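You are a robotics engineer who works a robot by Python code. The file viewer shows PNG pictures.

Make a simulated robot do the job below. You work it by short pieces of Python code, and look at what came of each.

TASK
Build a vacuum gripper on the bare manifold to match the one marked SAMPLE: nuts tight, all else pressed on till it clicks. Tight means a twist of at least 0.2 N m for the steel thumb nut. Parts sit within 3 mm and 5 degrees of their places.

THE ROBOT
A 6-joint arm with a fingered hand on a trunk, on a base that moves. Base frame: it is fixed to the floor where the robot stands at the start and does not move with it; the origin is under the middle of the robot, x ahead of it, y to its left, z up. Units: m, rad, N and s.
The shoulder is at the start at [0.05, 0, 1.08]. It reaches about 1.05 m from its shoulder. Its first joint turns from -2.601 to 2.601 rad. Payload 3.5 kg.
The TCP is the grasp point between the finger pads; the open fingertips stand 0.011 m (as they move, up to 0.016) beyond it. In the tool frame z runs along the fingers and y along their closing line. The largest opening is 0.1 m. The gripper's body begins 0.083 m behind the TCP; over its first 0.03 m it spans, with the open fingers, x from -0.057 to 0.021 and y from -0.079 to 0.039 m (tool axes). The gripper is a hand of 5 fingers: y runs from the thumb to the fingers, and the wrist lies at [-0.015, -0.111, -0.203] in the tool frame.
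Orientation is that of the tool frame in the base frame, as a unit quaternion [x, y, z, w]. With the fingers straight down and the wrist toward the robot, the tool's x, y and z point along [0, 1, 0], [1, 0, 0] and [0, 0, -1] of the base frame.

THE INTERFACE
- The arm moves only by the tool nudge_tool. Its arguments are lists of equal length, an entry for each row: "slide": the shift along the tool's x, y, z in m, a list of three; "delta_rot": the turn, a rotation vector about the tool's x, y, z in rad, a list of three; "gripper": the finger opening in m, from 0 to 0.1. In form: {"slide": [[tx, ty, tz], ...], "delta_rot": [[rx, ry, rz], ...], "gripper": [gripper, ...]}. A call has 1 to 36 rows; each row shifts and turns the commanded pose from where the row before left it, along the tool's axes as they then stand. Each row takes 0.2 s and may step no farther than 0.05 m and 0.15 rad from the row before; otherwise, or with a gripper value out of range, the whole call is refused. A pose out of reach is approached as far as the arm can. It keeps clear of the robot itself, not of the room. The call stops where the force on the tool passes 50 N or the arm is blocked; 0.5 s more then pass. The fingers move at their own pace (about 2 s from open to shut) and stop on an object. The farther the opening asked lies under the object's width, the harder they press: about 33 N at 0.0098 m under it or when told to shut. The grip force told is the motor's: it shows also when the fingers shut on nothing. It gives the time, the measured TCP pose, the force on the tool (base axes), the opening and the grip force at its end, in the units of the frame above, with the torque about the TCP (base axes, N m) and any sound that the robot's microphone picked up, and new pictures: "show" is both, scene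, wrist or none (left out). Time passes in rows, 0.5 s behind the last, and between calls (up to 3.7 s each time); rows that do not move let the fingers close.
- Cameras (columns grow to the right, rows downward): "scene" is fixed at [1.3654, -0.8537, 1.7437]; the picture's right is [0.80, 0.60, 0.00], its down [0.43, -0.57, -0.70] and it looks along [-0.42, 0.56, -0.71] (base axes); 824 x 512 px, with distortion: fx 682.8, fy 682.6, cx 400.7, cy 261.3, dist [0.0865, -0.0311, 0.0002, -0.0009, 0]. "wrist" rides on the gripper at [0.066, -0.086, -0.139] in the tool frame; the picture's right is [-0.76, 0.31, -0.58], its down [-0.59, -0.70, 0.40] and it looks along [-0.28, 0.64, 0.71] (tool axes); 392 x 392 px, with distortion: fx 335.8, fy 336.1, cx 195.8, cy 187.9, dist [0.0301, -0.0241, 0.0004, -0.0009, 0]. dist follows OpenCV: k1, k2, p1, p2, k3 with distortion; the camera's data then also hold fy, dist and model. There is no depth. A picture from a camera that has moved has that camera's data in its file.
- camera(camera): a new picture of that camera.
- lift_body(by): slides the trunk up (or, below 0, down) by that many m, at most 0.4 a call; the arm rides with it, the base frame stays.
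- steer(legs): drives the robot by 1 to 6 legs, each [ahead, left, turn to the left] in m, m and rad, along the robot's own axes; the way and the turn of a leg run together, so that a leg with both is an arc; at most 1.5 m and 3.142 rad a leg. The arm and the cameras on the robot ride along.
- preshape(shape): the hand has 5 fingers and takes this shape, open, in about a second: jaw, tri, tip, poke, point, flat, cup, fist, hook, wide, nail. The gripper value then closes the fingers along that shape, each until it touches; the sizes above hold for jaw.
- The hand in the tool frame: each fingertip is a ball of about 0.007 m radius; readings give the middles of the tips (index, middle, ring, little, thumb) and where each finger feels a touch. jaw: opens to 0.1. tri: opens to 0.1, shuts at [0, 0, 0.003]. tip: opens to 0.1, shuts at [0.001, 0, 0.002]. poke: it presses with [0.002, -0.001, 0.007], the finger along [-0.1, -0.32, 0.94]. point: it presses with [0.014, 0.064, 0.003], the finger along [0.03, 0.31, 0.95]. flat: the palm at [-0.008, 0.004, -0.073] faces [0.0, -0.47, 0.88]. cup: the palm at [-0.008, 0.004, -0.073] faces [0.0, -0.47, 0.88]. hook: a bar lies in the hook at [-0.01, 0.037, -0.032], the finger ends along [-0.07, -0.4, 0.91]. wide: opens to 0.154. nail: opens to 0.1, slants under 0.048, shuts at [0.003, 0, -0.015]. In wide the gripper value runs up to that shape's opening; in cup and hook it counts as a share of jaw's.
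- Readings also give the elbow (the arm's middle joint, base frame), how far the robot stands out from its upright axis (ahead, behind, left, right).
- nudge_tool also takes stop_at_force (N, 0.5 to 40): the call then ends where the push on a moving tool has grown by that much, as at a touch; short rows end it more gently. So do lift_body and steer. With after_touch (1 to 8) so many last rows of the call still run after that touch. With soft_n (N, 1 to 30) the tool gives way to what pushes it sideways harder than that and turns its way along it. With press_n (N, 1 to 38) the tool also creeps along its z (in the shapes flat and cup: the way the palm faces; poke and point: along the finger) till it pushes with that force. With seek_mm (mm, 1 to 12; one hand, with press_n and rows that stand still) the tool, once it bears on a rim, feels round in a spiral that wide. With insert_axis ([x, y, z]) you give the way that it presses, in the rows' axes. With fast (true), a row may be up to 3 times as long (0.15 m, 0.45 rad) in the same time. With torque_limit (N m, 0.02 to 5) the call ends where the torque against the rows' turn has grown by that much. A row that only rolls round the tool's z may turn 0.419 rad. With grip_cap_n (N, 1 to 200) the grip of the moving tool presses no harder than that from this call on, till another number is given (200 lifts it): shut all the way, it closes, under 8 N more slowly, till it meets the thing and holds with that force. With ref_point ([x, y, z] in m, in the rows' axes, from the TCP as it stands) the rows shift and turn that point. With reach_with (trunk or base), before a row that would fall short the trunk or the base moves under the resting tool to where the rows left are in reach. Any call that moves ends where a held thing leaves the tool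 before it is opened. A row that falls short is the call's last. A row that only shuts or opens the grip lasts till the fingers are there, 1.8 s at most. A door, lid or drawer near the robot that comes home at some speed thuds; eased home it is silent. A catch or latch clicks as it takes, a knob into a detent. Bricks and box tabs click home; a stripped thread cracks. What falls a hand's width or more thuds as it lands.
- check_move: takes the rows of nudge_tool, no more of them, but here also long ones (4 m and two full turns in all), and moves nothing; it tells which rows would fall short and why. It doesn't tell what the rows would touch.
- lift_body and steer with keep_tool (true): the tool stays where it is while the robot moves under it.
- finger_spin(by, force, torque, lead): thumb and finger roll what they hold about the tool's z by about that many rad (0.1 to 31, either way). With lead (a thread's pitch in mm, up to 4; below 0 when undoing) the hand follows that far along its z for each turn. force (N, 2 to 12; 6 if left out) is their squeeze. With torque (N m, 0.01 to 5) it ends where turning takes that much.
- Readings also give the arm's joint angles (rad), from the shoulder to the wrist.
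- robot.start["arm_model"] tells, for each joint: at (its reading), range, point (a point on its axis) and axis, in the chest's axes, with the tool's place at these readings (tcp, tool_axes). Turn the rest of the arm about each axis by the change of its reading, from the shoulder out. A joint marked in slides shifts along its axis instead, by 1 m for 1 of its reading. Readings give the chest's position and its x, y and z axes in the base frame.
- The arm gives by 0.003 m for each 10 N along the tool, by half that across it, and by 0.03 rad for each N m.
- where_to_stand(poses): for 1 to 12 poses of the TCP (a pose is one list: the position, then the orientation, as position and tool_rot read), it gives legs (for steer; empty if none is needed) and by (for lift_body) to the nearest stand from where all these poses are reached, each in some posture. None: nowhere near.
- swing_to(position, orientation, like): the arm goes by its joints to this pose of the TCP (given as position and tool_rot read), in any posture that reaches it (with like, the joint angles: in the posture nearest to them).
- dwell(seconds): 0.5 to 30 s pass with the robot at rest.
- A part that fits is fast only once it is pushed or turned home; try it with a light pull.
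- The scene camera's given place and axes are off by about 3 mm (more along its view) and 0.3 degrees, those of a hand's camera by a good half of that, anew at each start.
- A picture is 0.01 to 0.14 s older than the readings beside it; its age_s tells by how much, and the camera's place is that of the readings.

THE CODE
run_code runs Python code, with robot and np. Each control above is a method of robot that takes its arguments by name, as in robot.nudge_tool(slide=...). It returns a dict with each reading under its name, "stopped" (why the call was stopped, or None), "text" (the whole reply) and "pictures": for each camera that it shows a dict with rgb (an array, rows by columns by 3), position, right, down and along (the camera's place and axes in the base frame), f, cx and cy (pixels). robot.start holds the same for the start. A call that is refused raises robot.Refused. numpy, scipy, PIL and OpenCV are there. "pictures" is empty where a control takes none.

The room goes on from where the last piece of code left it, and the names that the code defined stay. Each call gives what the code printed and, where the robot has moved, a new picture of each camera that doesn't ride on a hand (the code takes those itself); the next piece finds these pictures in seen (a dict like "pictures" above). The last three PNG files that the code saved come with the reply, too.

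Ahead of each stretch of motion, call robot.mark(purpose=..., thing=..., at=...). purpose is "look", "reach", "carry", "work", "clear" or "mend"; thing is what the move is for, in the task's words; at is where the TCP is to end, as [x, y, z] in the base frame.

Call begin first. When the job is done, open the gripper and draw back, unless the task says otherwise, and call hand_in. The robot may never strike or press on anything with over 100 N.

Request:
begin()

```text
The code runs in /workdir/runs/start0.
clock: 0.0
position: [0.4355, -0.6034, 1.1634]
tool_rot: [0.707, 0.707, 0.0, 0.0]
ft_force: [0.0, -0.5, 0.5]
moment: [0.0, -0.02, -0.02]
opening: 0.0998
grasp_force: 0.1
shape: jaw
fingertips: [[0.0049, 0.0547, -0.0005], [-0.0115, 0.0574, 0.004], [-0.0281, 0.0573, -0.0002], [-0.0432, 0.0532, -0.0213], [0.001, -0.058, 0.0026]]
joint angles: [1.154, 1.972, 0.0, 0.253, 0.585, -1.658, -1.005]
elbow: [0.289, -0.5341, 1.3285]
trunk travel left (down, up): [-0.575, 0.135]
robot x, y, heading: [-0.0024, -0.0001, 0.005]
stands out: [0.506, 0.31, 0.31, 0.669]
chest position: [0.0003, -0.0009, 1.0808]
chest axes: [[1.0, 0.0, -0.0001], [0.0, 1.0, 0.0008], [0.0001, -0.0008, 1.0]]
at 0 s; pictures: scene
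```

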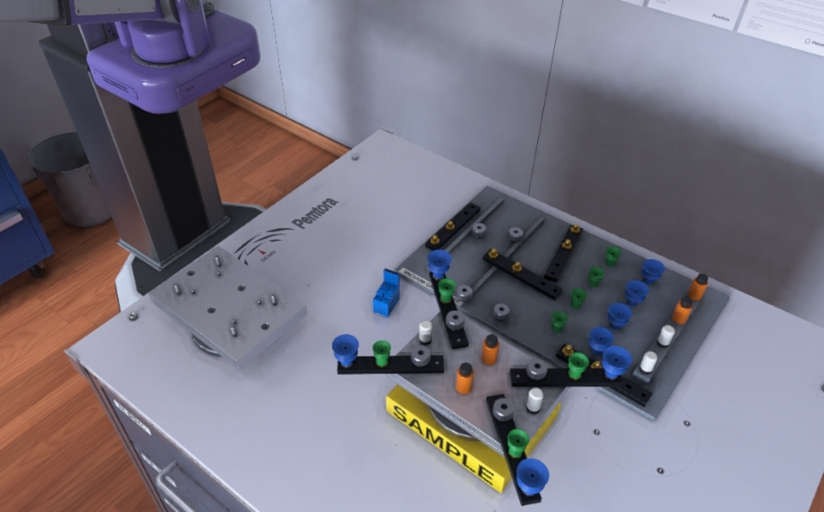

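```python
import numpy as np, cv2
from PIL import Image
print(robot.start.keys())
for k,v in robot.start.items():
    if k not in('pictures',): print(k, v)
p=robot.start['pictures']
for k in p:
    print(k,{a:b for a,b in p[k].items() if a!='rgb'})
r=robot.camera(camera='scene'); S0=r['pictures']['scene']
r=robot.camera(camera='wrist'); W0=r['pictures']['wrist']
print({a:b for a,b in W0.items() if a!='rgb'})
def crop(img,x0,y0,x1,y1,s,name):
    im=cv2.resize(img[y0:y1,x0:x1],None,fx=s,fy=s,interpolation=cv2.INTER_CUBIC)
    Image.fromarray(im).save(name)
crop(S0['rgb'],320,230,680,512,4,'a.png')
crop(S0['rgb'],380,170,750,430,4,'b.png')
crop(W0['rgb'],0,0,392,392,2,'c.png')
```

```text
dict_keys(['stopped', 'text', 'clock', 'position', 'tool_rot', 'ft_force', 'moment', 'opening', 'grasp_force', 'shape', 'fingertips', 'joint angles', 'elbow', 'trunk travel left (down, up)', 'robot x, y, heading', 'stands out', 'chest position', 'chest axes', 'pictures', 'arm_model'])
stopped None
text clock: 0.0
position: [0.4355, -0.6034, 1.1634]
tool_rot: [0.707, 0.707, 0.0, 0.0]
ft_force: [0.0, -0.5, 0.5]
moment: [0.0, -0.02, -0.02]
opening: 0.0998
grasp_force: 0.1
shape: jaw
fingertips: [[0.0049, 0.0547, -0.0005], [-0.0115, 0.0574, 0.004], [-0.0281, 0.0573, -0.0002], [-0.0432, 0.0532, -0.0213], [0.001, -0.058, 0.0026]]
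joint angles: [1.154, 1.972, 0.0, 0.253, 0.585, -1.658, -1.005]
elbow: [0.289, -0.5341, 1.3285]
trunk travel left (down, up): [-0.575, 0.135]
robot x, y, heading: [-0.0024, -0.0001, 0.005]
stands out: [0.506, 0.31, 0.31, 0.669]
chest position: [0.0003, -0.0009, 1.0808]
chest axes: [[1.0, 0.0, -0.0001], [0.0, 1.0, 0.0008], [0.0001, -0.0008, 1.0]]
clock 0.0
position [0.4355, -0.6034, 1.1634]
tool_rot [0.707, 0.707, 0.0, 0.0]
ft_force [0.0, -0.5, 0.5]
moment [0.0, -0.02, -0.02]
opening 0.0998
grasp_force 0.1
shape jaw
fingertips [[0.0049, 0.0547, -0.0005], [-0.0115, 0.0574, 0.004], [-0.0281, 0.0573, -0.0002], [-0.0432, 0.0532, -0.0213], [0.001, -0.058, 0.0026]]
joint angles [1.154, 1.972, 0.0, 0.253, 0.585, -1.658, -1.005]
elbow [0.289, -0.5341, 1.3285]
trunk travel left (down, up) [-0.575, 0.135]
robot x, y, heading [-0.0024, -0.0001, 0.005]
stands out [0.506, 0.31, 0.31, 0.669]
chest position [0.0003, -0.0009, 1.0808]
chest axes [[1.0, 0.0, -0.0001], [0.0, 1.0, 0.0008], [0.0001, -0.0008, 1.0]]
arm_model {'at': [1.15314, 1.97257, 0.0, 0.25377, 0.58503, -1.65859, -1.00583], 'range': [[-2.56563, 2.56563], [0.66323, 2.40855], [0.0, 0.0], [0.0, 0.33161], [-2.86234, 2.86234], [-2.00713, 2.00713], [-3.00197, 3.00197]], 'point': [[0.0499, 0.0008, -0.1297], [0.0499, 0.0009, 0.0003], [0.1843, -0.3019, 0.1414], [0.2864, -0.532, 0.2486], [0.2864, -0.532, 0.2486], [0.3238, -0.6161, 0.2878], [0.3629, -0.6162, 0.2359]], 'axis': [[0.0001, -0.0008, -1.0], [-0.914, -0.4057, 0.0002], [0.0, 0.0, 0.0], [0.3733, -0.8409, 0.3918], [0.3733, -0.8409, 0.3918], [-0.6744, -0.536, -0.5079], [0.6019, -0.0007, -0.7986]], 'slides': [False, False, False, True, False, False, False], 'tcp': [0.435, -0.6013, 0.0849], 'tool_axes': [[-0.0001, 1.0, -0.0009], [1.0, 0.0001, 0.0001], [0.0001, -0.0009, -1.0]]}
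scene {'position': array([ 1.3654, -0.8537,  1.7437]), 'right': array([0.7966, 0.6045, 0.    ]), 'down': array([ 0.4311, -0.568 , -0.7011]), 'along': array([-0.4238,  0.5584, -0.7131]), 'f': 682.8, 'cx': 400.7, 'cy': 261.3, 'fy': 682.6, 'dist': array([ 0.0865, -0.0311,  0.0002, -0.0009,  0.    ]), 'model': 'radial', 'age_s': 0.033}
wrist {'position': array([ 0.3499, -0.5369,  1.3029]), 'right': array([ 0.3064, -0.7572,  0.5768]), 'down': array([-0.7027, -0.5887, -0.3996]), 'along': array([ 0.6422, -0.2829, -0.7125]), 'f': 335.8, 'cx': 195.8, 'cy': 187.9, 'fy': 336.1, 'dist': array([ 0.0301, -0.0241,  0.0004, -0.0009,  0.    ]), 'model': 'radial', 'age_s': 0.027}
{'position': array([ 0.3499, -0.5369,  1.3029]), 'right': array([ 0.3064, -0.7572,  0.5768]), 'down': array([-0.7027, -0.5887, -0.3996]), 'along': array([ 0.6422, -0.2829, -0.7125]), 'f': 335.8, 'cx': 195.8, 'cy': 187.9, 'fy': 336.1, 'dist': array([ 0.0301, -0.0241,  0.0004, -0.0009,  0.    ]), 'model': 'radial', 'age_s': 0.027}
at 0 s; pictures: a.png, b.png, c.png
```

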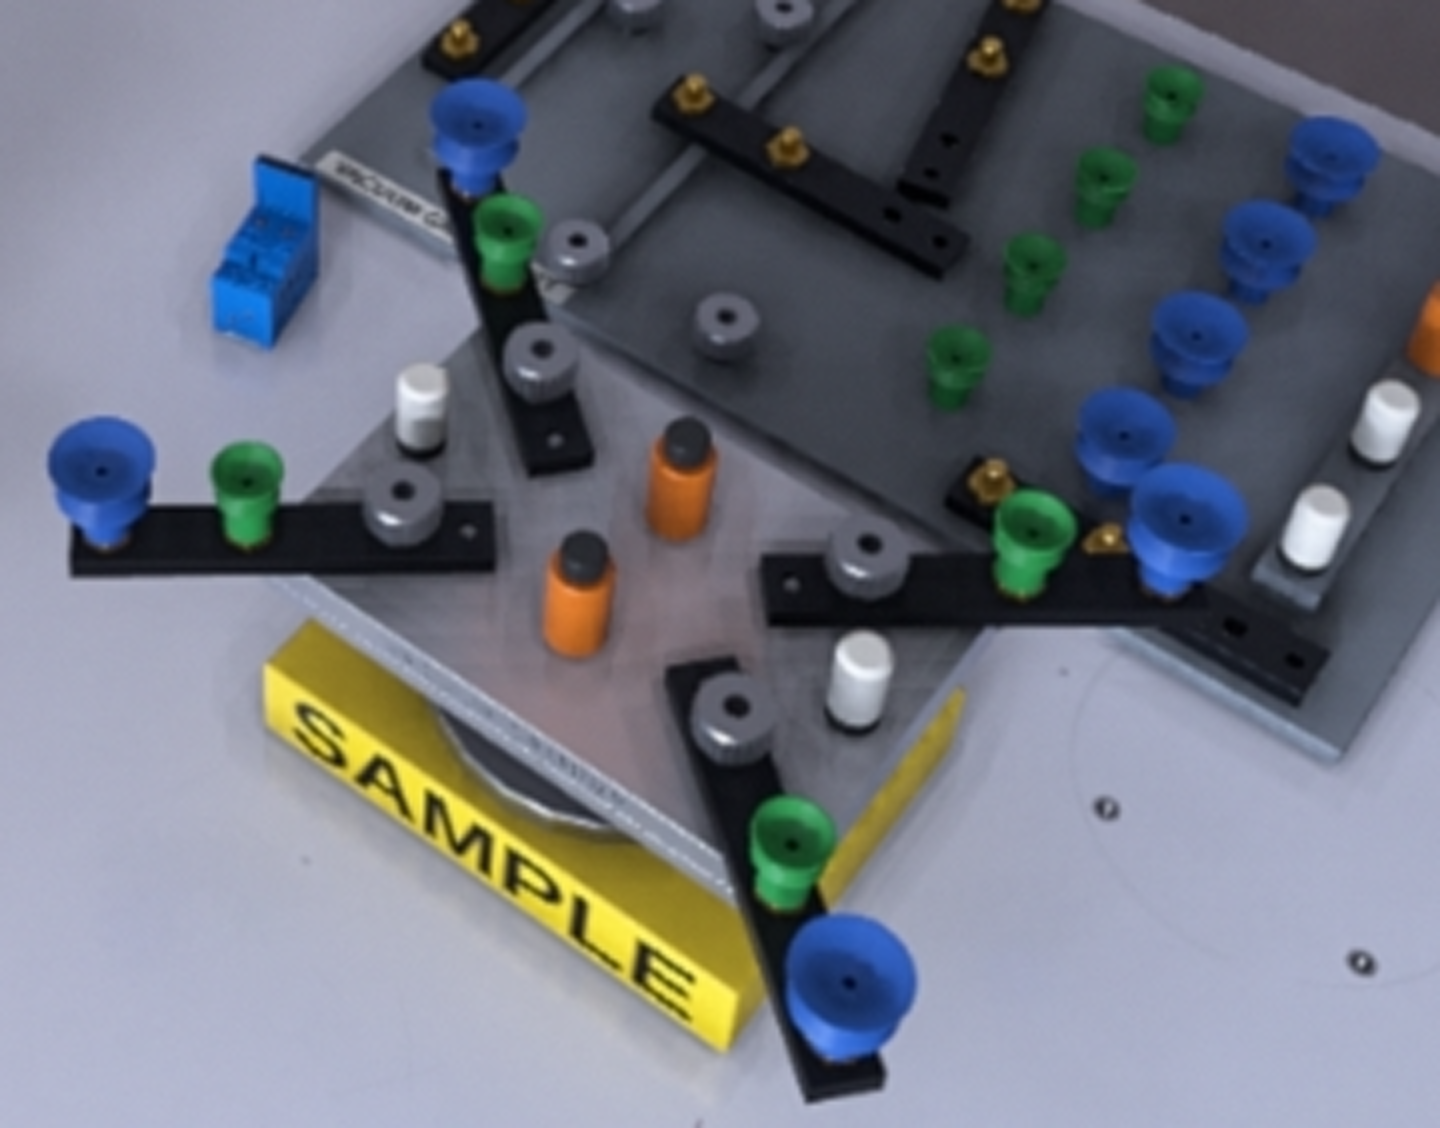

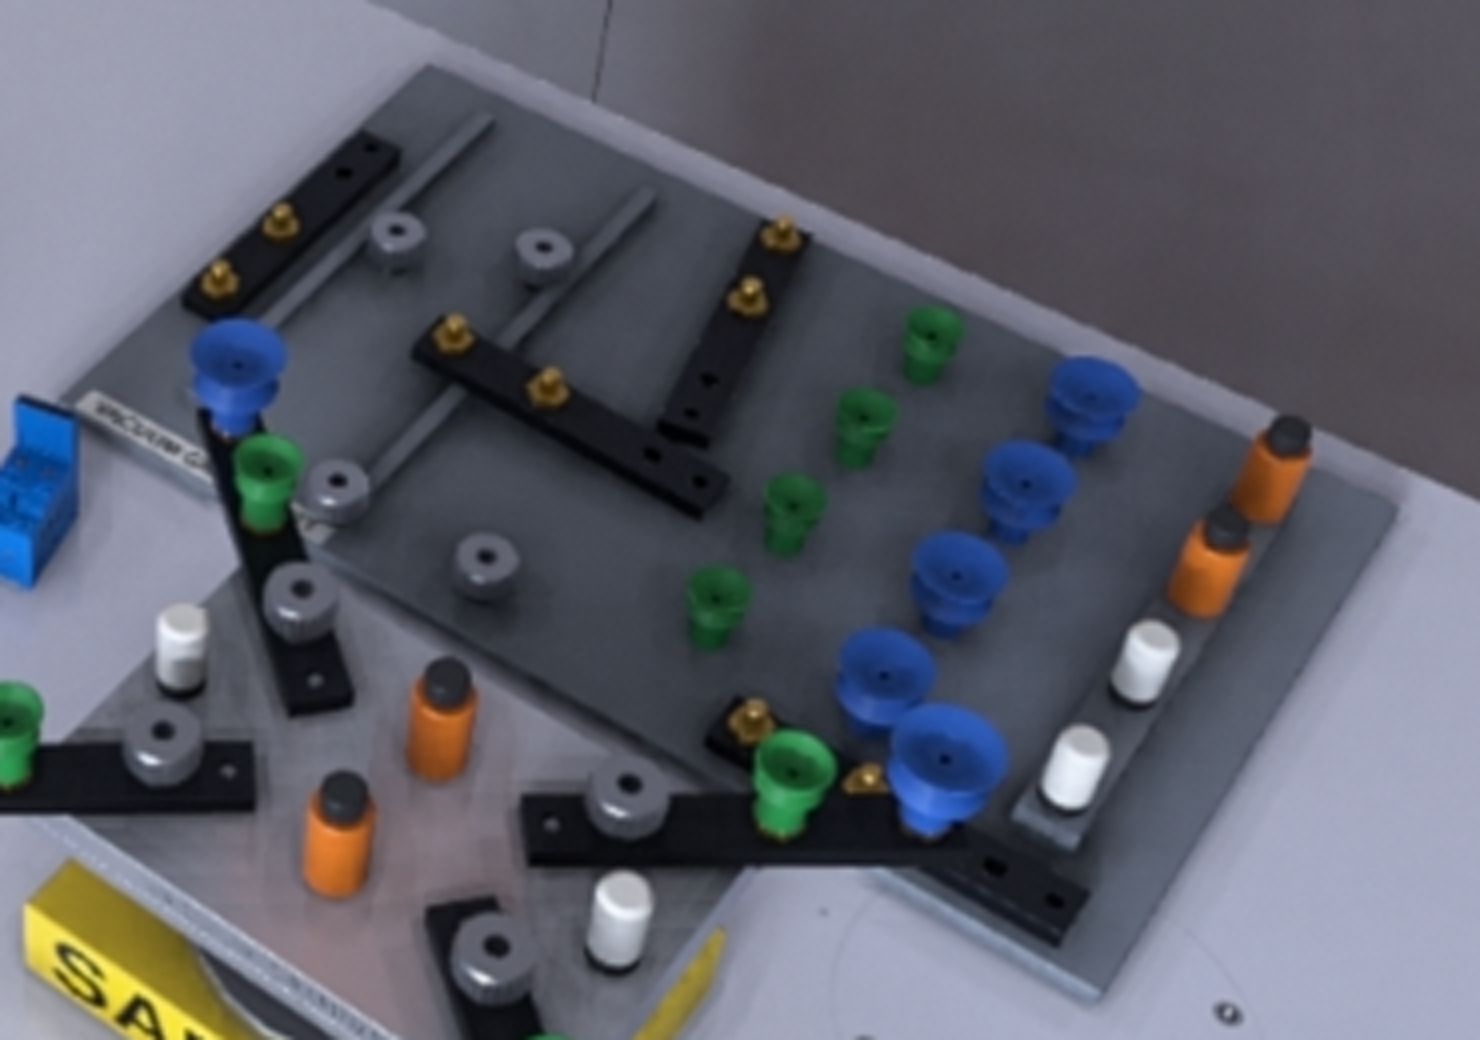

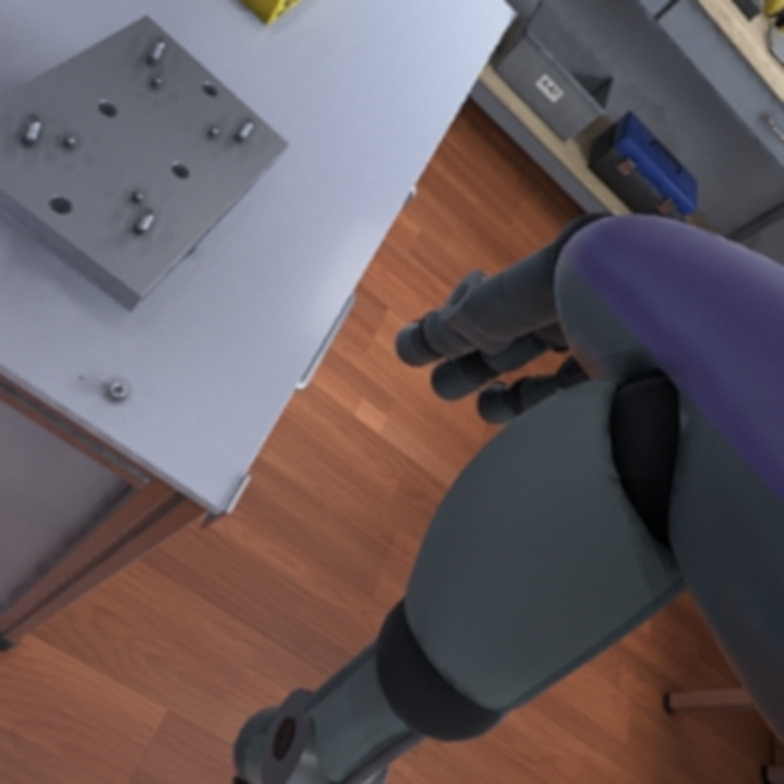

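```python
def crop(img,x0,y0,x1,y1,s,name,grid=0,gain=1.0,gamma=1.0):
    im=img[y0:y1,x0:x1].astype(float)/255
    im=(np.clip(im*gain,0,1)**gamma*255).astype(np.uint8)
    im=cv2.resize(im,None,fx=s,fy=s,interpolation=cv2.INTER_CUBIC).copy()
    if grid:
        for x in range((x0//grid+1)*grid,x1,grid):
            X=int((x-x0+0.5)*s); cv2.line(im,(X,0),(X,8),(255,255,0),1); cv2.putText(im,str(x),(X-12,20),0,0.4,(255,255,0),1)
        for y in range((y0//grid+1)*grid,y1,grid):
            Y=int((y-y0+0.5)*s); cv2.line(im,(0,Y),(8,Y),(255,255,0),1); cv2.putText(im,str(y),(10,Y+4),0,0.4,(255,255,0),1)
    Image.fromarray(im).save(name); return im
crop(S0['rgb'],140,235,320,385,8,'a.png',10)
crop(W0['rgb'],0,0,160,170,8,'b.png',10)
crop(S0['rgb'],0,0,824,512,2,'c.png',50)
```

```text
at 0 s; pictures: a.png, b.png, c.png
```

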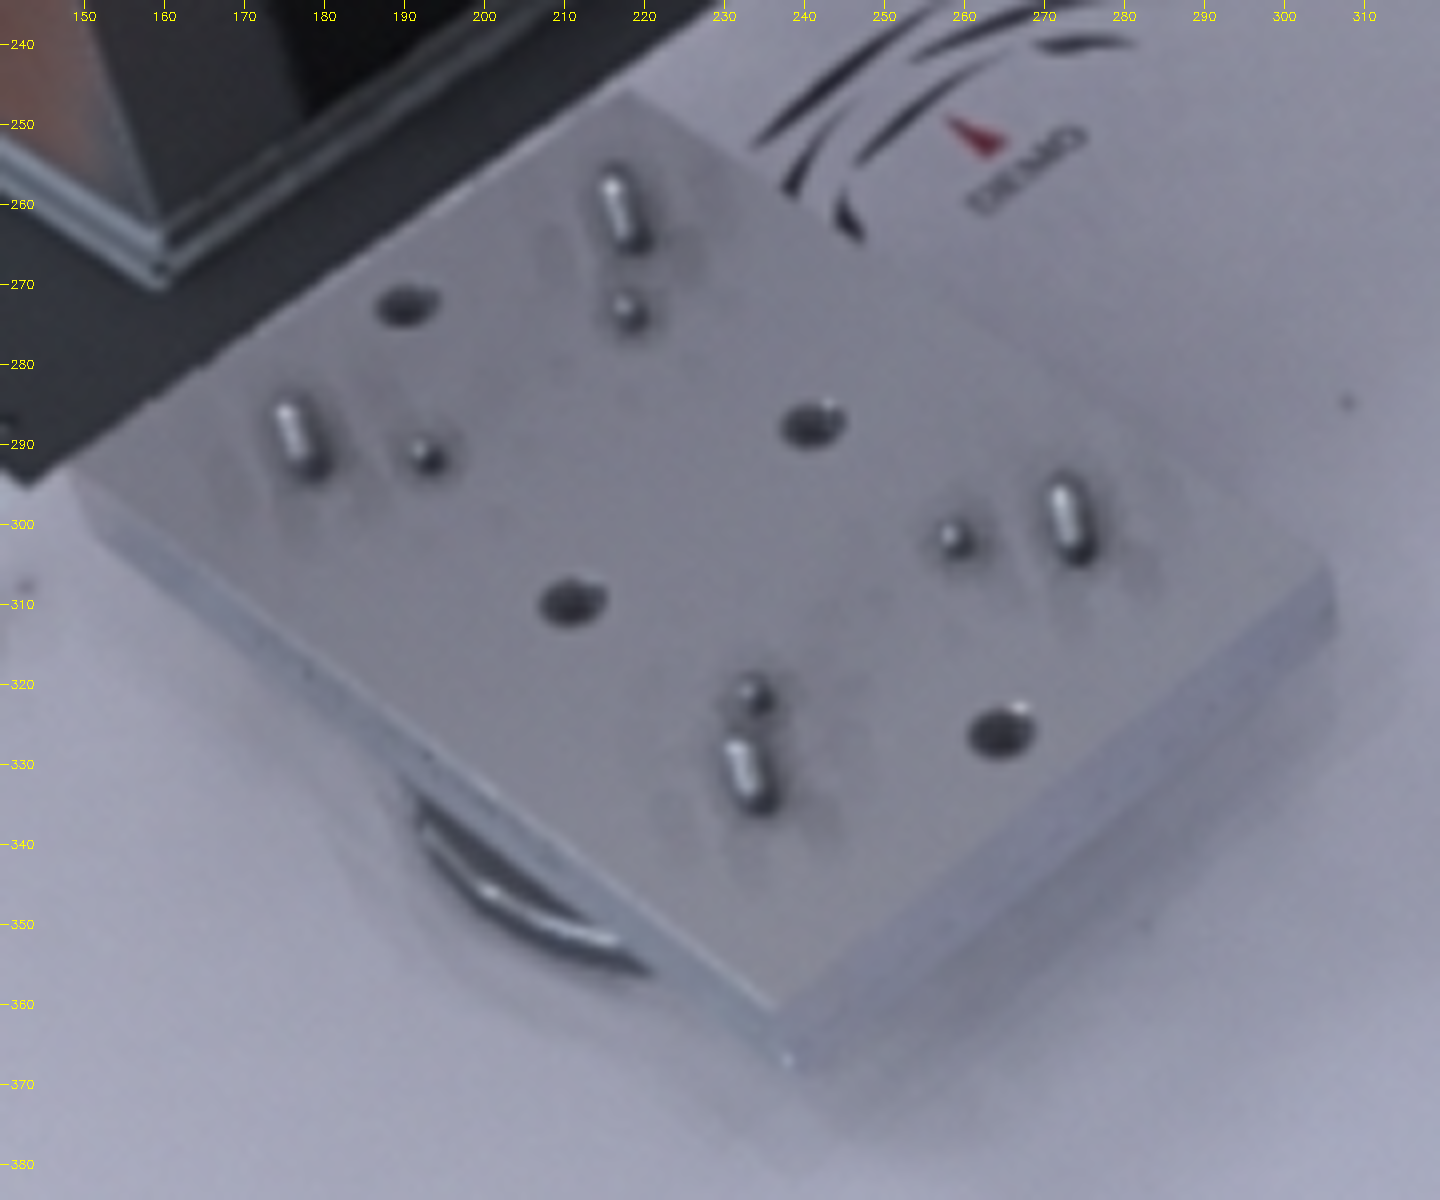

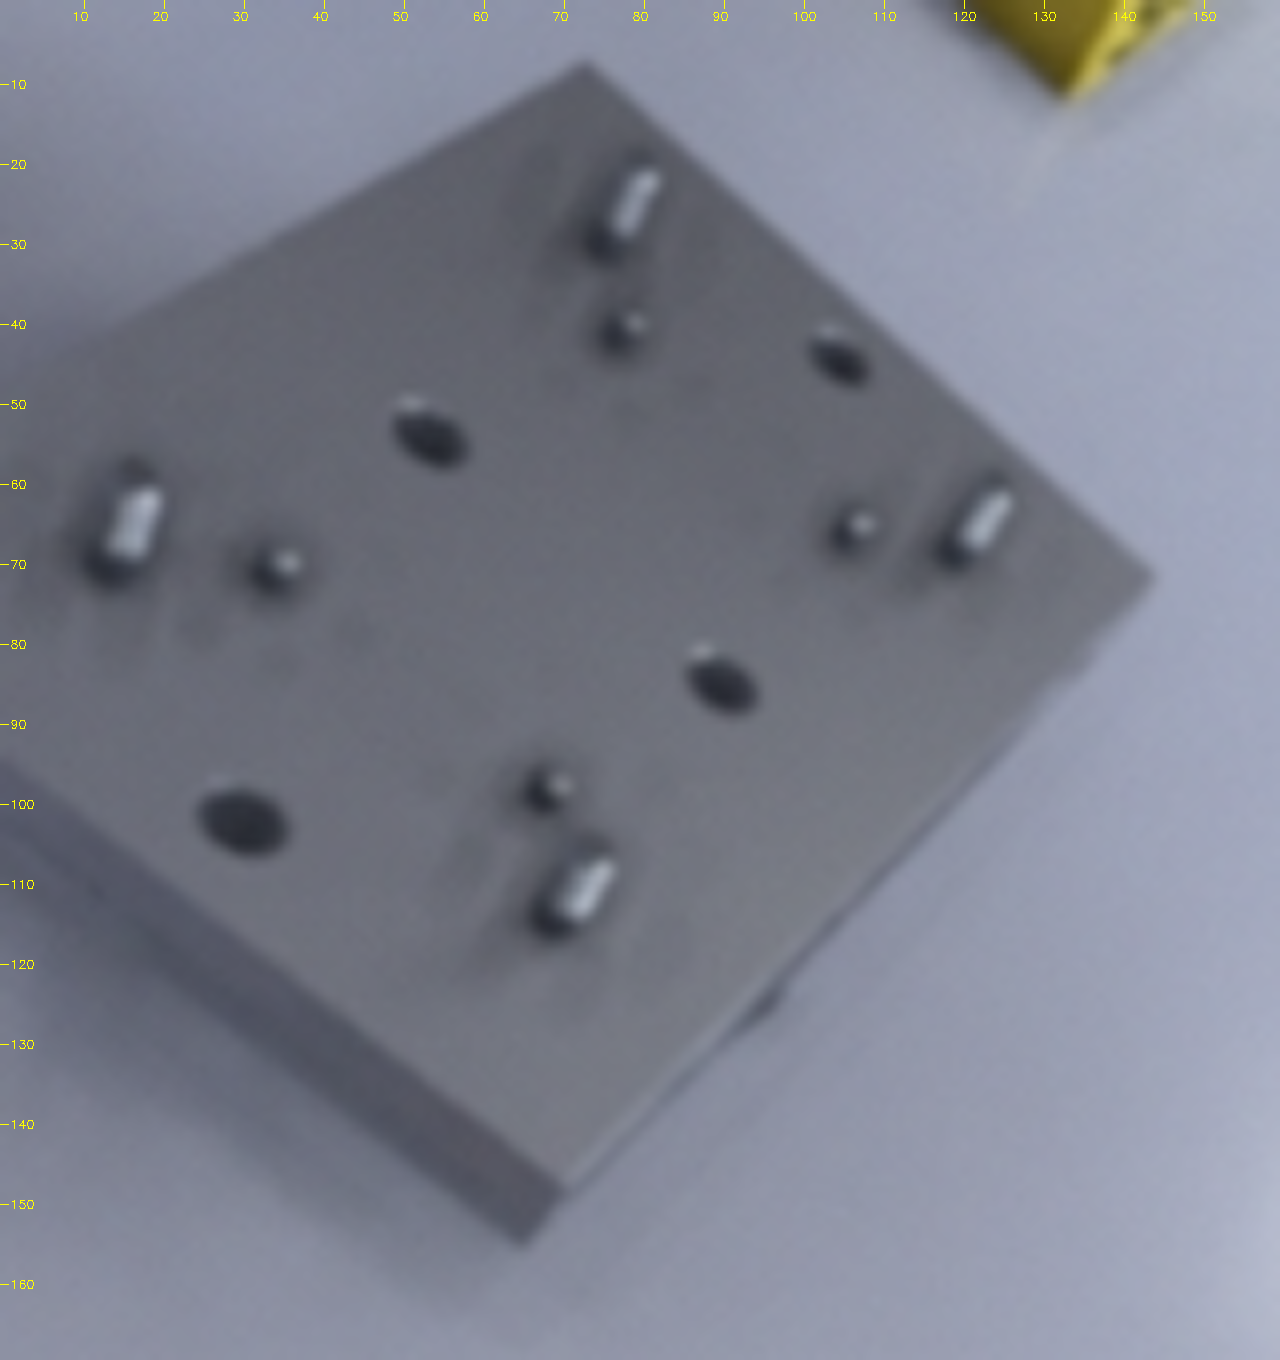

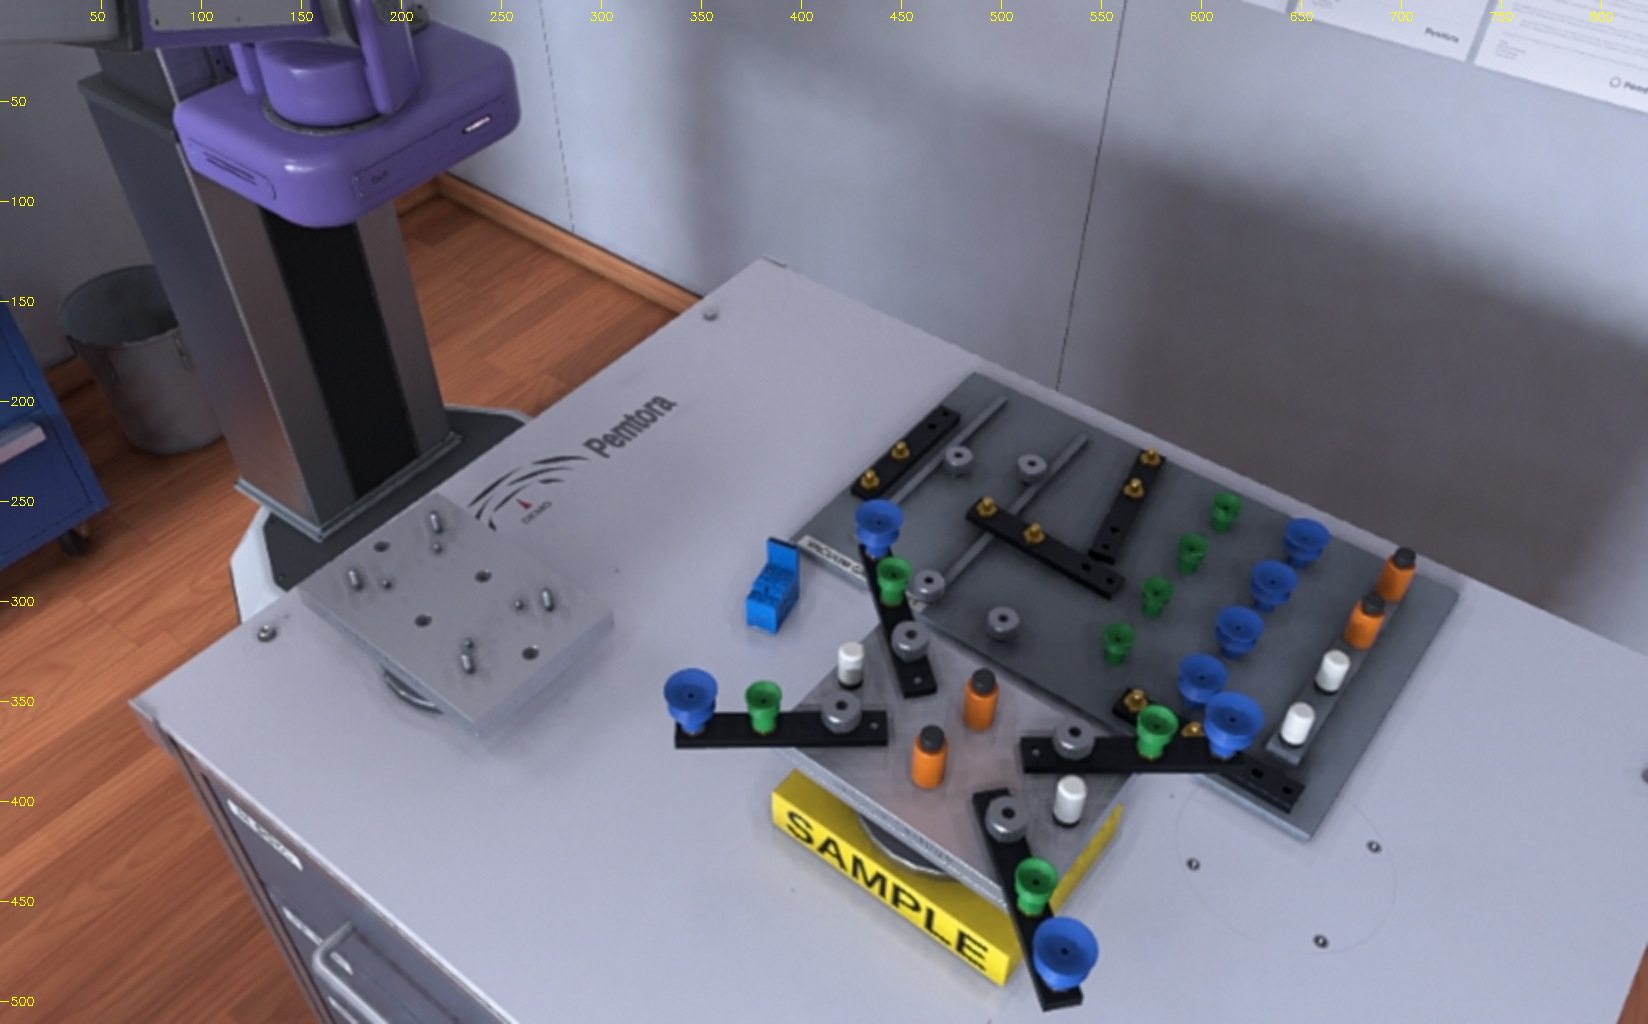

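```python
from scipy.spatial.transform import Rotation as Rot
from scipy.optimize import least_squares
np.set_printoptions(precision=4,suppress=True,linewidth=160)
def KD(c): return np.array([[c['f'],0,c['cx']],[0,c['fy'],c['cy']],[0,0,1.]]),np.array(c['dist'],float)
def RC(c):
    M=np.array([c['right'],c['down'],c['along']]).T
    u,s,vt=np.linalg.svd(M); return u@vt
def ray(c,uv):
    K,D=KD(c); n=cv2.undistortPoints(np.array([[uv]],float),K,D)[0,0]
    d=RC(c)@np.array([n[0],n[1],1]); return np.array(c['position'],float),d/np.linalg.norm(d)
def onz(c,uv,z):
    o,d=ray(c,uv); return o+d*(z-o[2])/d[2]
def proj(c,P):
    P=np.atleast_2d(np.array(P,float)); K,D=KD(c); Q=(P-np.array(c['position']))@RC(c)
    x=Q[:,0]/Q[:,2]; y=Q[:,1]/Q[:,2]; r2=x*x+y*y; k=1+D[0]*r2+D[1]*r2*r2+D[4]*r2**3
    xd=x*k+2*D[2]*x*y+D[3]*(r2+2*x*x); yd=y*k+D[2]*(r2+2*y*y)+2*D[3]*x*y
    return np.stack([K[0,0]*xd+K[0,2],K[1,1]*yd+K[1,2]],1)
def tri(obs):
    A=np.zeros((3,3));b=np.zeros(3)
    for c,uv in obs:
        o,d=ray(c,uv); M=np.eye(3)-np.outer(d,d); A+=M;b+=M@o
    P=np.linalg.solve(A,b)
    return P,[float(np.linalg.norm(np.cross(P-ray(c,uv)[0],ray(c,uv)[1]))) for c,uv in obs]
def px(X,Y,x0,y0,s): return (x0+(X+0.5)/s-0.5,y0+(Y+0.5)/s-0.5)
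sA=lambda X,Y:px(X,Y,140,235,8); wA=lambda X,Y:px(X,Y,0,0,8)
prs={'hW':((406,306),(243,823)),'hN':((812,426),(430,438)),'hS':((573,603),(721,685)),'hE':((1001,733),(839,361)),
'cSE':((775,1008),(1157,575)),'cNE':((1328,562),(585,61)),'cSW':((65,470),(565,1190)),
'pinNW':((630,320),(275,572)),'pinNE':((958,545),(620,337)),'pinSE':((757,700),(850,535)),'pinSW':((430,462),(545,793))}
for k,(a,b) in prs.items():
    print(k,*tri([(S0,sA(*a)),(W0,wA(*b))]))
print('bolt',tri([(S0,(132.5,316)),(W0,(58.5,194.5))]))
print('corner',tri([(S0,(65,351.5)),(W0,(112,256))]))
print('yellow',tri([(S0,(386,409)),(W0,(133,12))]))
```

```text
hW [ 0.626  -0.4422  0.9323] [0.0033505641546340355, 0.0033505641546341556]
hN [ 0.7154 -0.416   0.9325] [0.003379599919444337, 0.003379599919444591]
hS [ 0.7131 -0.4758  0.9322] [0.003311923895343573, 0.0033119238953435103]
hE [ 0.802  -0.4496  0.9326] [0.0032718466437100884, 0.003271846643709935]
cSE [ 0.816  -0.5197  0.933 ] [0.0031736022116172066, 0.0031736022116170726]
cNE [ 0.8214 -0.3804  0.9321] [0.00330792431668988, 0.003307924316689787]
cSW [ 0.607  -0.5113  0.9306] [0.003263044745064268, 0.0032630447450640826]
pinNW [ 0.6672 -0.4189  0.9354] [0.0037394652352927544, 0.0037394652352927]
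pinNE [ 0.7634 -0.4227  0.9353] [0.003068479299389956, 0.0030684792993899406]
pinSE [ 0.7618 -0.4734  0.9356] [0.0029199784483629927, 0.0029199784483630352]
pinSW [ 0.6654 -0.4691  0.9351] [0.00334430187379264, 0.0033443018737925544]
bolt (array([ 0.5753, -0.5341,  0.8738]), [0.003393801281993629, 0.003393801281993599])
corner (array([ 0.5466, -0.6393,  0.8667]), [0.003122485646428535, 0.0031224856464284107])
yellow (array([ 1.0149, -0.4248,  0.8737]), [0.0026594029841215247, 0.0026594029841214947])
at 0 s; pictures: none, as the robot has not moved
```

```python
def ortho(c,z,x0,x1,y0,y1,res=0.0005,name=None,grid=0.05,gain=1,gamma=1):
    xs=np.arange(x0,x1,res); ys=np.arange(y1,y0,-res)
    X,Y=np.meshgrid(xs,ys); P=np.stack([X.ravel(),Y.ravel(),np.full(X.size,z)],1)
    uv=proj(c,P).reshape(X.shape+(2,)).astype(np.float32)
    im=cv2.remap(c['rgb'],uv[...,0],uv[...,1],cv2.INTER_CUBIC)
    im=(np.clip(im/255*gain,0,1)**gamma*255).astype(np.uint8).copy()
    if grid:
        for x in np.arange(np.ceil(x0/grid)*grid,x1,grid):
            i=int(round((x-x0)/res)); cv2.line(im,(i,0),(i,10),(255,255,0),1); cv2.putText(im,'%.3f'%x,(i-18,22),0,0.4,(255,255,0),1)
            for y in np.arange(np.ceil(y0/grid)*grid,y1,grid):
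                j=int(round((y1-y)/res)); cv2.circle(im,(i,j),1,(255,255,0),-1)
        for y in np.arange(np.ceil(y0/grid)*grid,y1,grid):
            j=int(round((y1-y)/res)); cv2.line(im,(0,j),(10,j),(255,255,0),1); cv2.putText(im,'%.3f'%y,(12,j+4),0,0.4,(255,255,0),1)
    if name: Image.fromarray(im).save(name)
    return im
ortho(S0,0.885,0.5,1.4,-0.7,0.25,0.0007,'a.png',gamma=0.8)
ortho(S0,0.945,0.5,1.4,-0.7,0.1,0.0007,'b.png',gamma=0.8)
crop(S0['rgb'],400,185,600,335,7,'c.png',10,gamma=0.7);
```

```text
at 0 s; pictures: a.png, b.png, c.png
```

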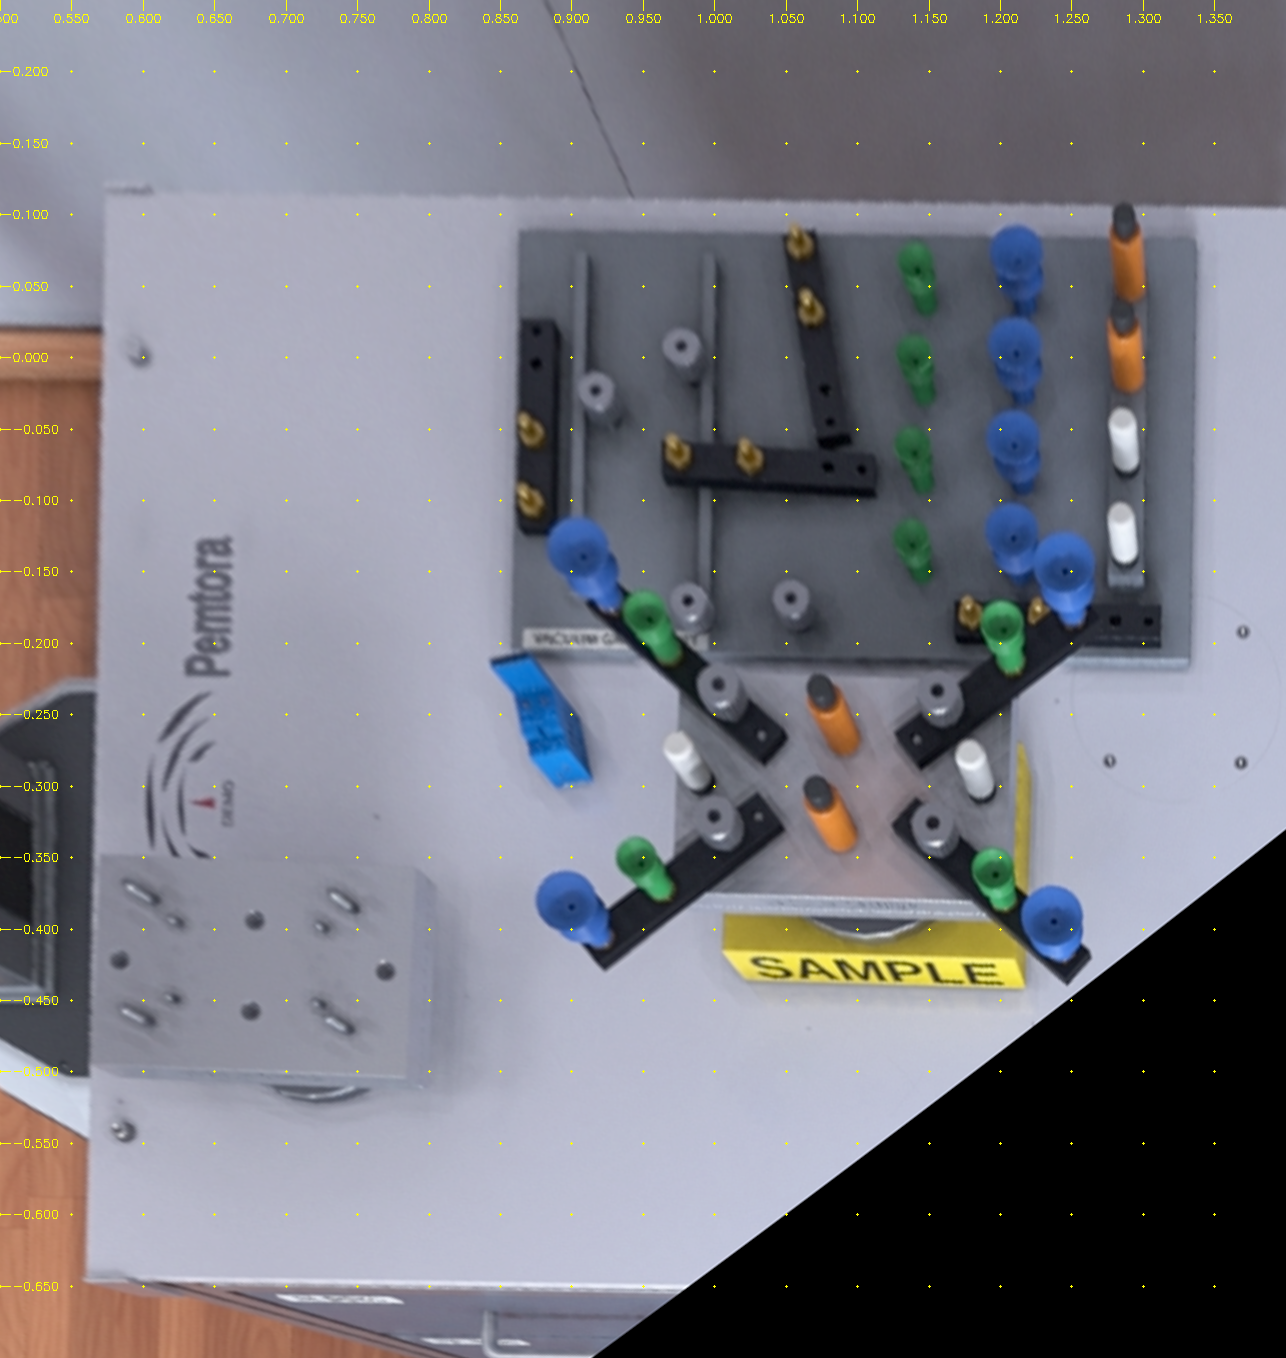

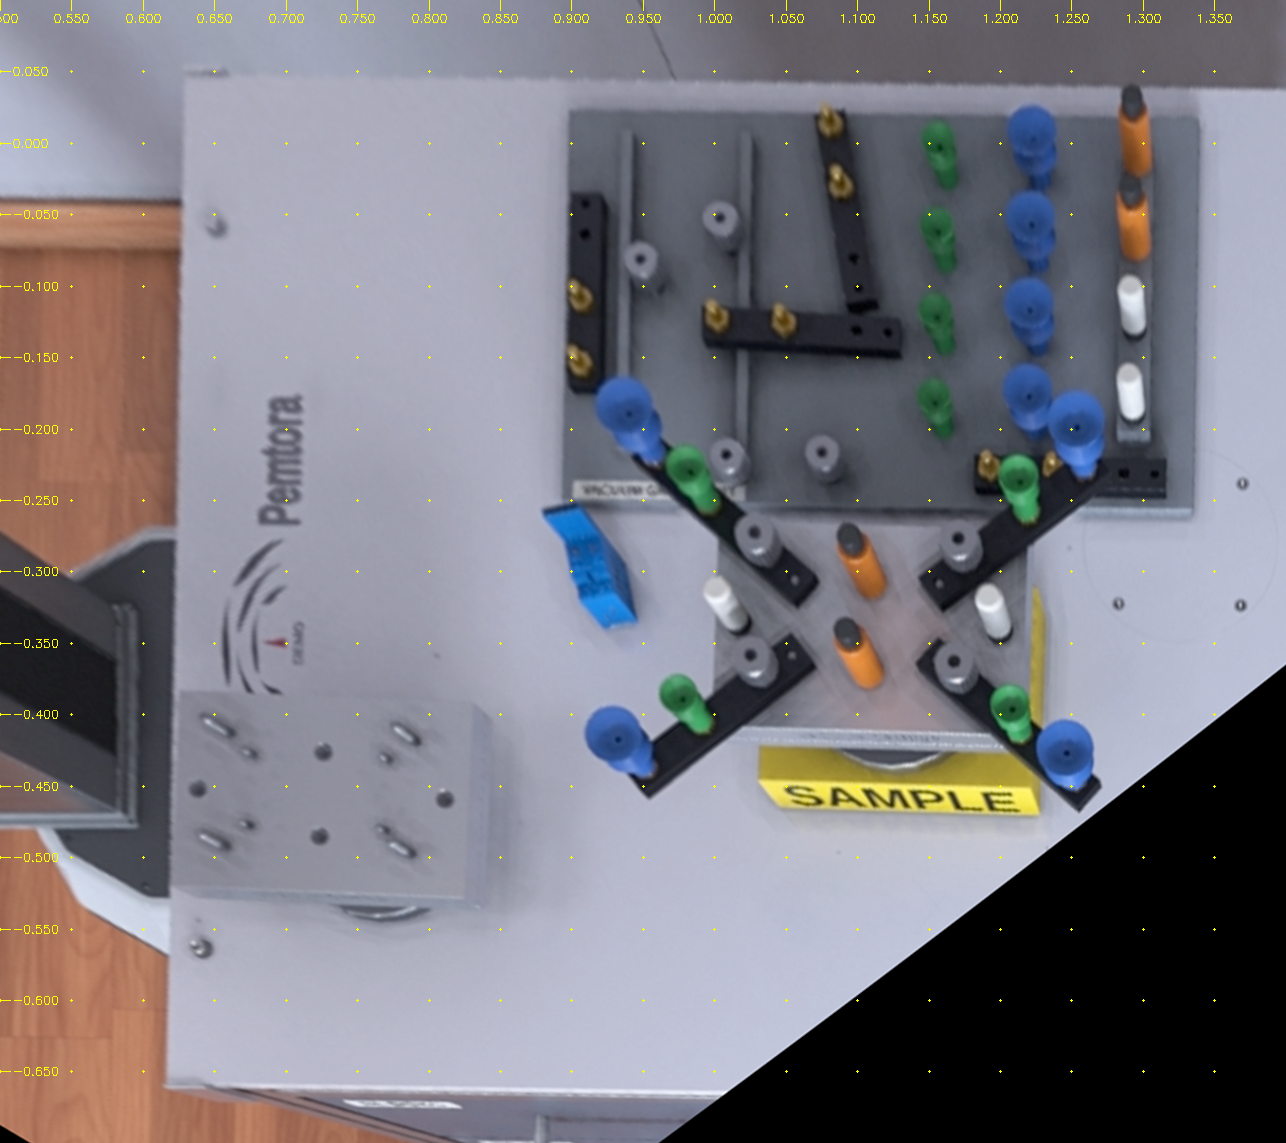

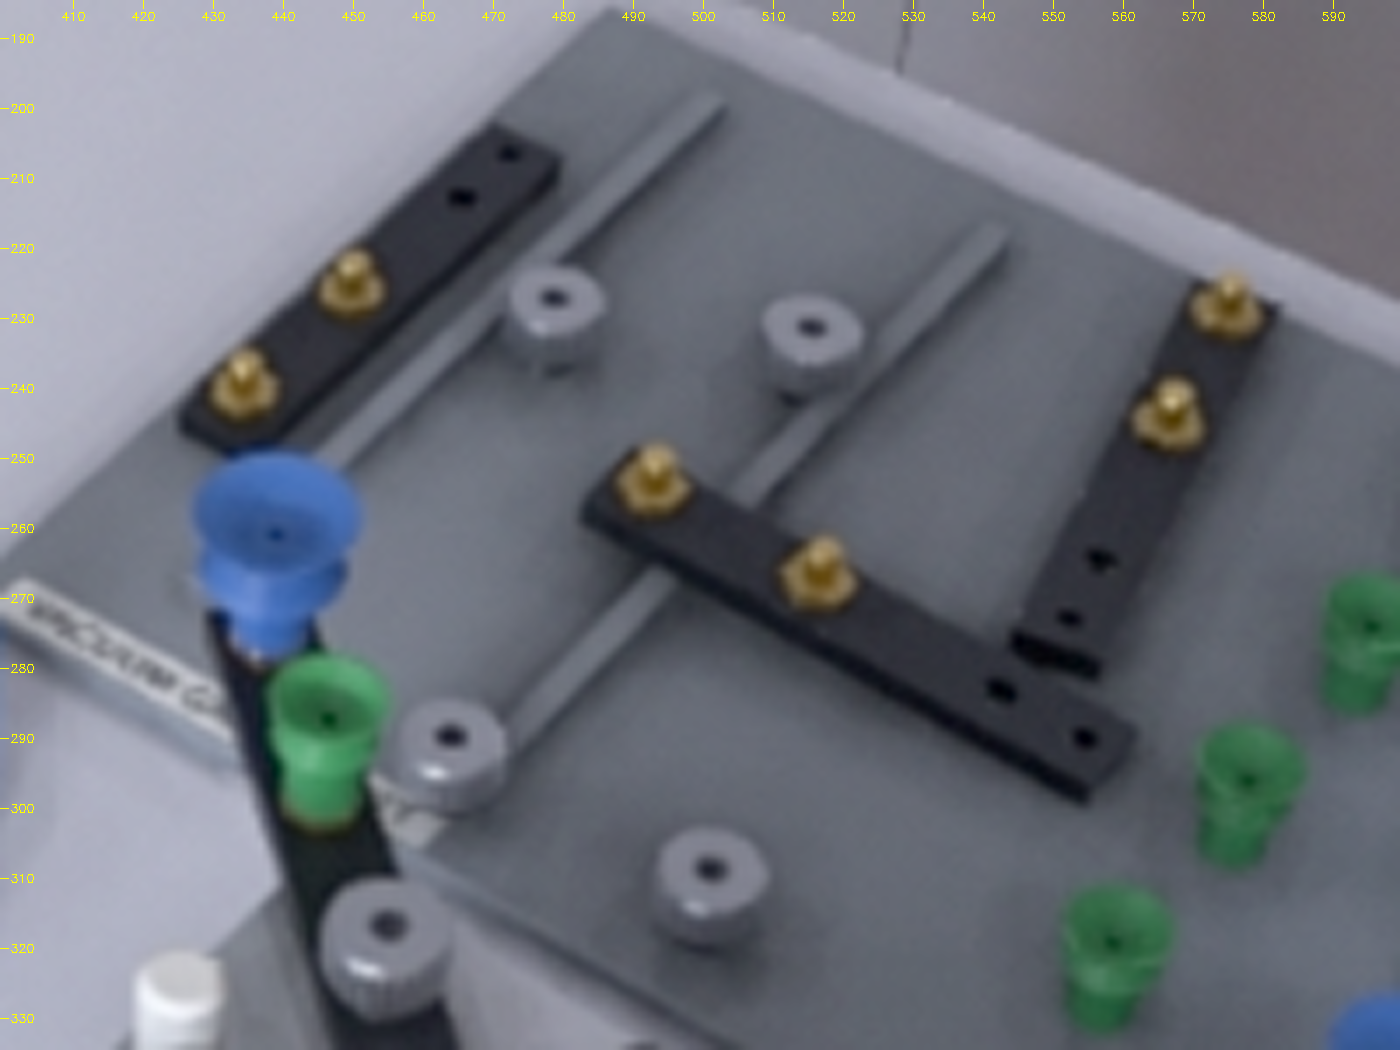

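```python
for uv in [(222,96),(345,157),(30,195),(38,278),(70,225)]: print('floor',uv,onz(S0,uv,0.0))
for uv in [(381,128),(824,330),(824,470),(811,511),(65,351),(258,511)]: print('table',uv,onz(S0,uv,0.87))
for z in (0.1,0.2,0.3):
    print(z,[onz(S0,uv,z)[:2] for uv in [(116,283),(131,252),(121,310),(230,203),(262,208)]])
print(onz(W0,(2,322),0),onz(W0,(335,352),0.0))
def Rdown(yaw=0.0):
    R0=np.array([[0,1,0],[1,0,0],[0,0,-1.]]).T
    return Rot.from_euler('z',yaw).as_matrix()@R0
def quat(R): return list(map(float,Rot.from_matrix(R).as_quat()))
def pose(p,R): return [*map(float,p),*quat(R)]
for P in [[(1.29,0.04,0.92)],[(1.29,-0.14,0.92)],[(1.215,0.03,0.92)],[(1.145,0.03,0.92)],[(1.29,0.04,0.92),(0.714,-0.446,0.96)],[(1.145,0.03,0.92),(0.714,-0.446,0.96)]]:
    r=robot.where_to_stand(poses=[pose(p,Rdown(0)) for p in P]); print(P,r['text'])
```

```text
floor (222, 96) [-0.9804  0.8676  0.    ]
floor (345, 157) [-0.2289  0.8601  0.    ]
floor (30, 195) [-1.0272 -0.0666  0.    ]
floor (38, 278) [-0.6112 -0.3022  0.    ]
floor (70, 225) [-0.7606 -0.0781  0.    ]
table (381, 128) [0.5614 0.1337 0.87  ]
table (824, 330) [1.4766 0.1164 0.87  ]
table (824, 470) [ 1.539  -0.1386  0.87  ]
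table (811, 511) [ 1.5406 -0.2091  0.87  ]
table (65, 351) [ 0.5476 -0.6425  0.87  ]
table (258, 511) [ 0.9743 -0.6464  0.87  ]
0.1 [array([-0.284, -0.2  ]), array([-0.3634, -0.0817]), array([-0.1763, -0.2619]), array([-0.2901,  0.2944]), array([-0.1781,  0.3452])]
0.2 [array([-0.1836, -0.2398]), array([-0.2582, -0.1286]), array([-0.0825, -0.2979]), array([-0.1894,  0.2246]), array([-0.0842,  0.2723])]
0.3 [array([-0.0833, -0.2796]), array([-0.153 , -0.1756]), array([ 0.0113, -0.3339]), array([-0.0887,  0.1547]), array([0.0098, 0.1994])]
[ 0.5561 -0.6271  0.    ] [ 1.184  -2.2514  0.    ]
[(1.29, 0.04, 0.92)] legs: None
by: None
[(1.29, -0.14, 0.92)] legs: None
by: None
[(1.215, 0.03, 0.92)] legs: [[0.45, 0.45, 0.0]]
by: 0.0
[(1.145, 0.03, 0.92)] legs: [[0.45, 0.45, 0.0]]
by: 0.0
[(1.29, 0.04, 0.92), (0.714, -0.446, 0.96)] legs: None
by: None
[(1.145, 0.03, 0.92), (0.714, -0.446, 0.96)] legs: [[0.225, 0.0, 0.0]]
by: 0.0
at 0 s; pictures: scene
```

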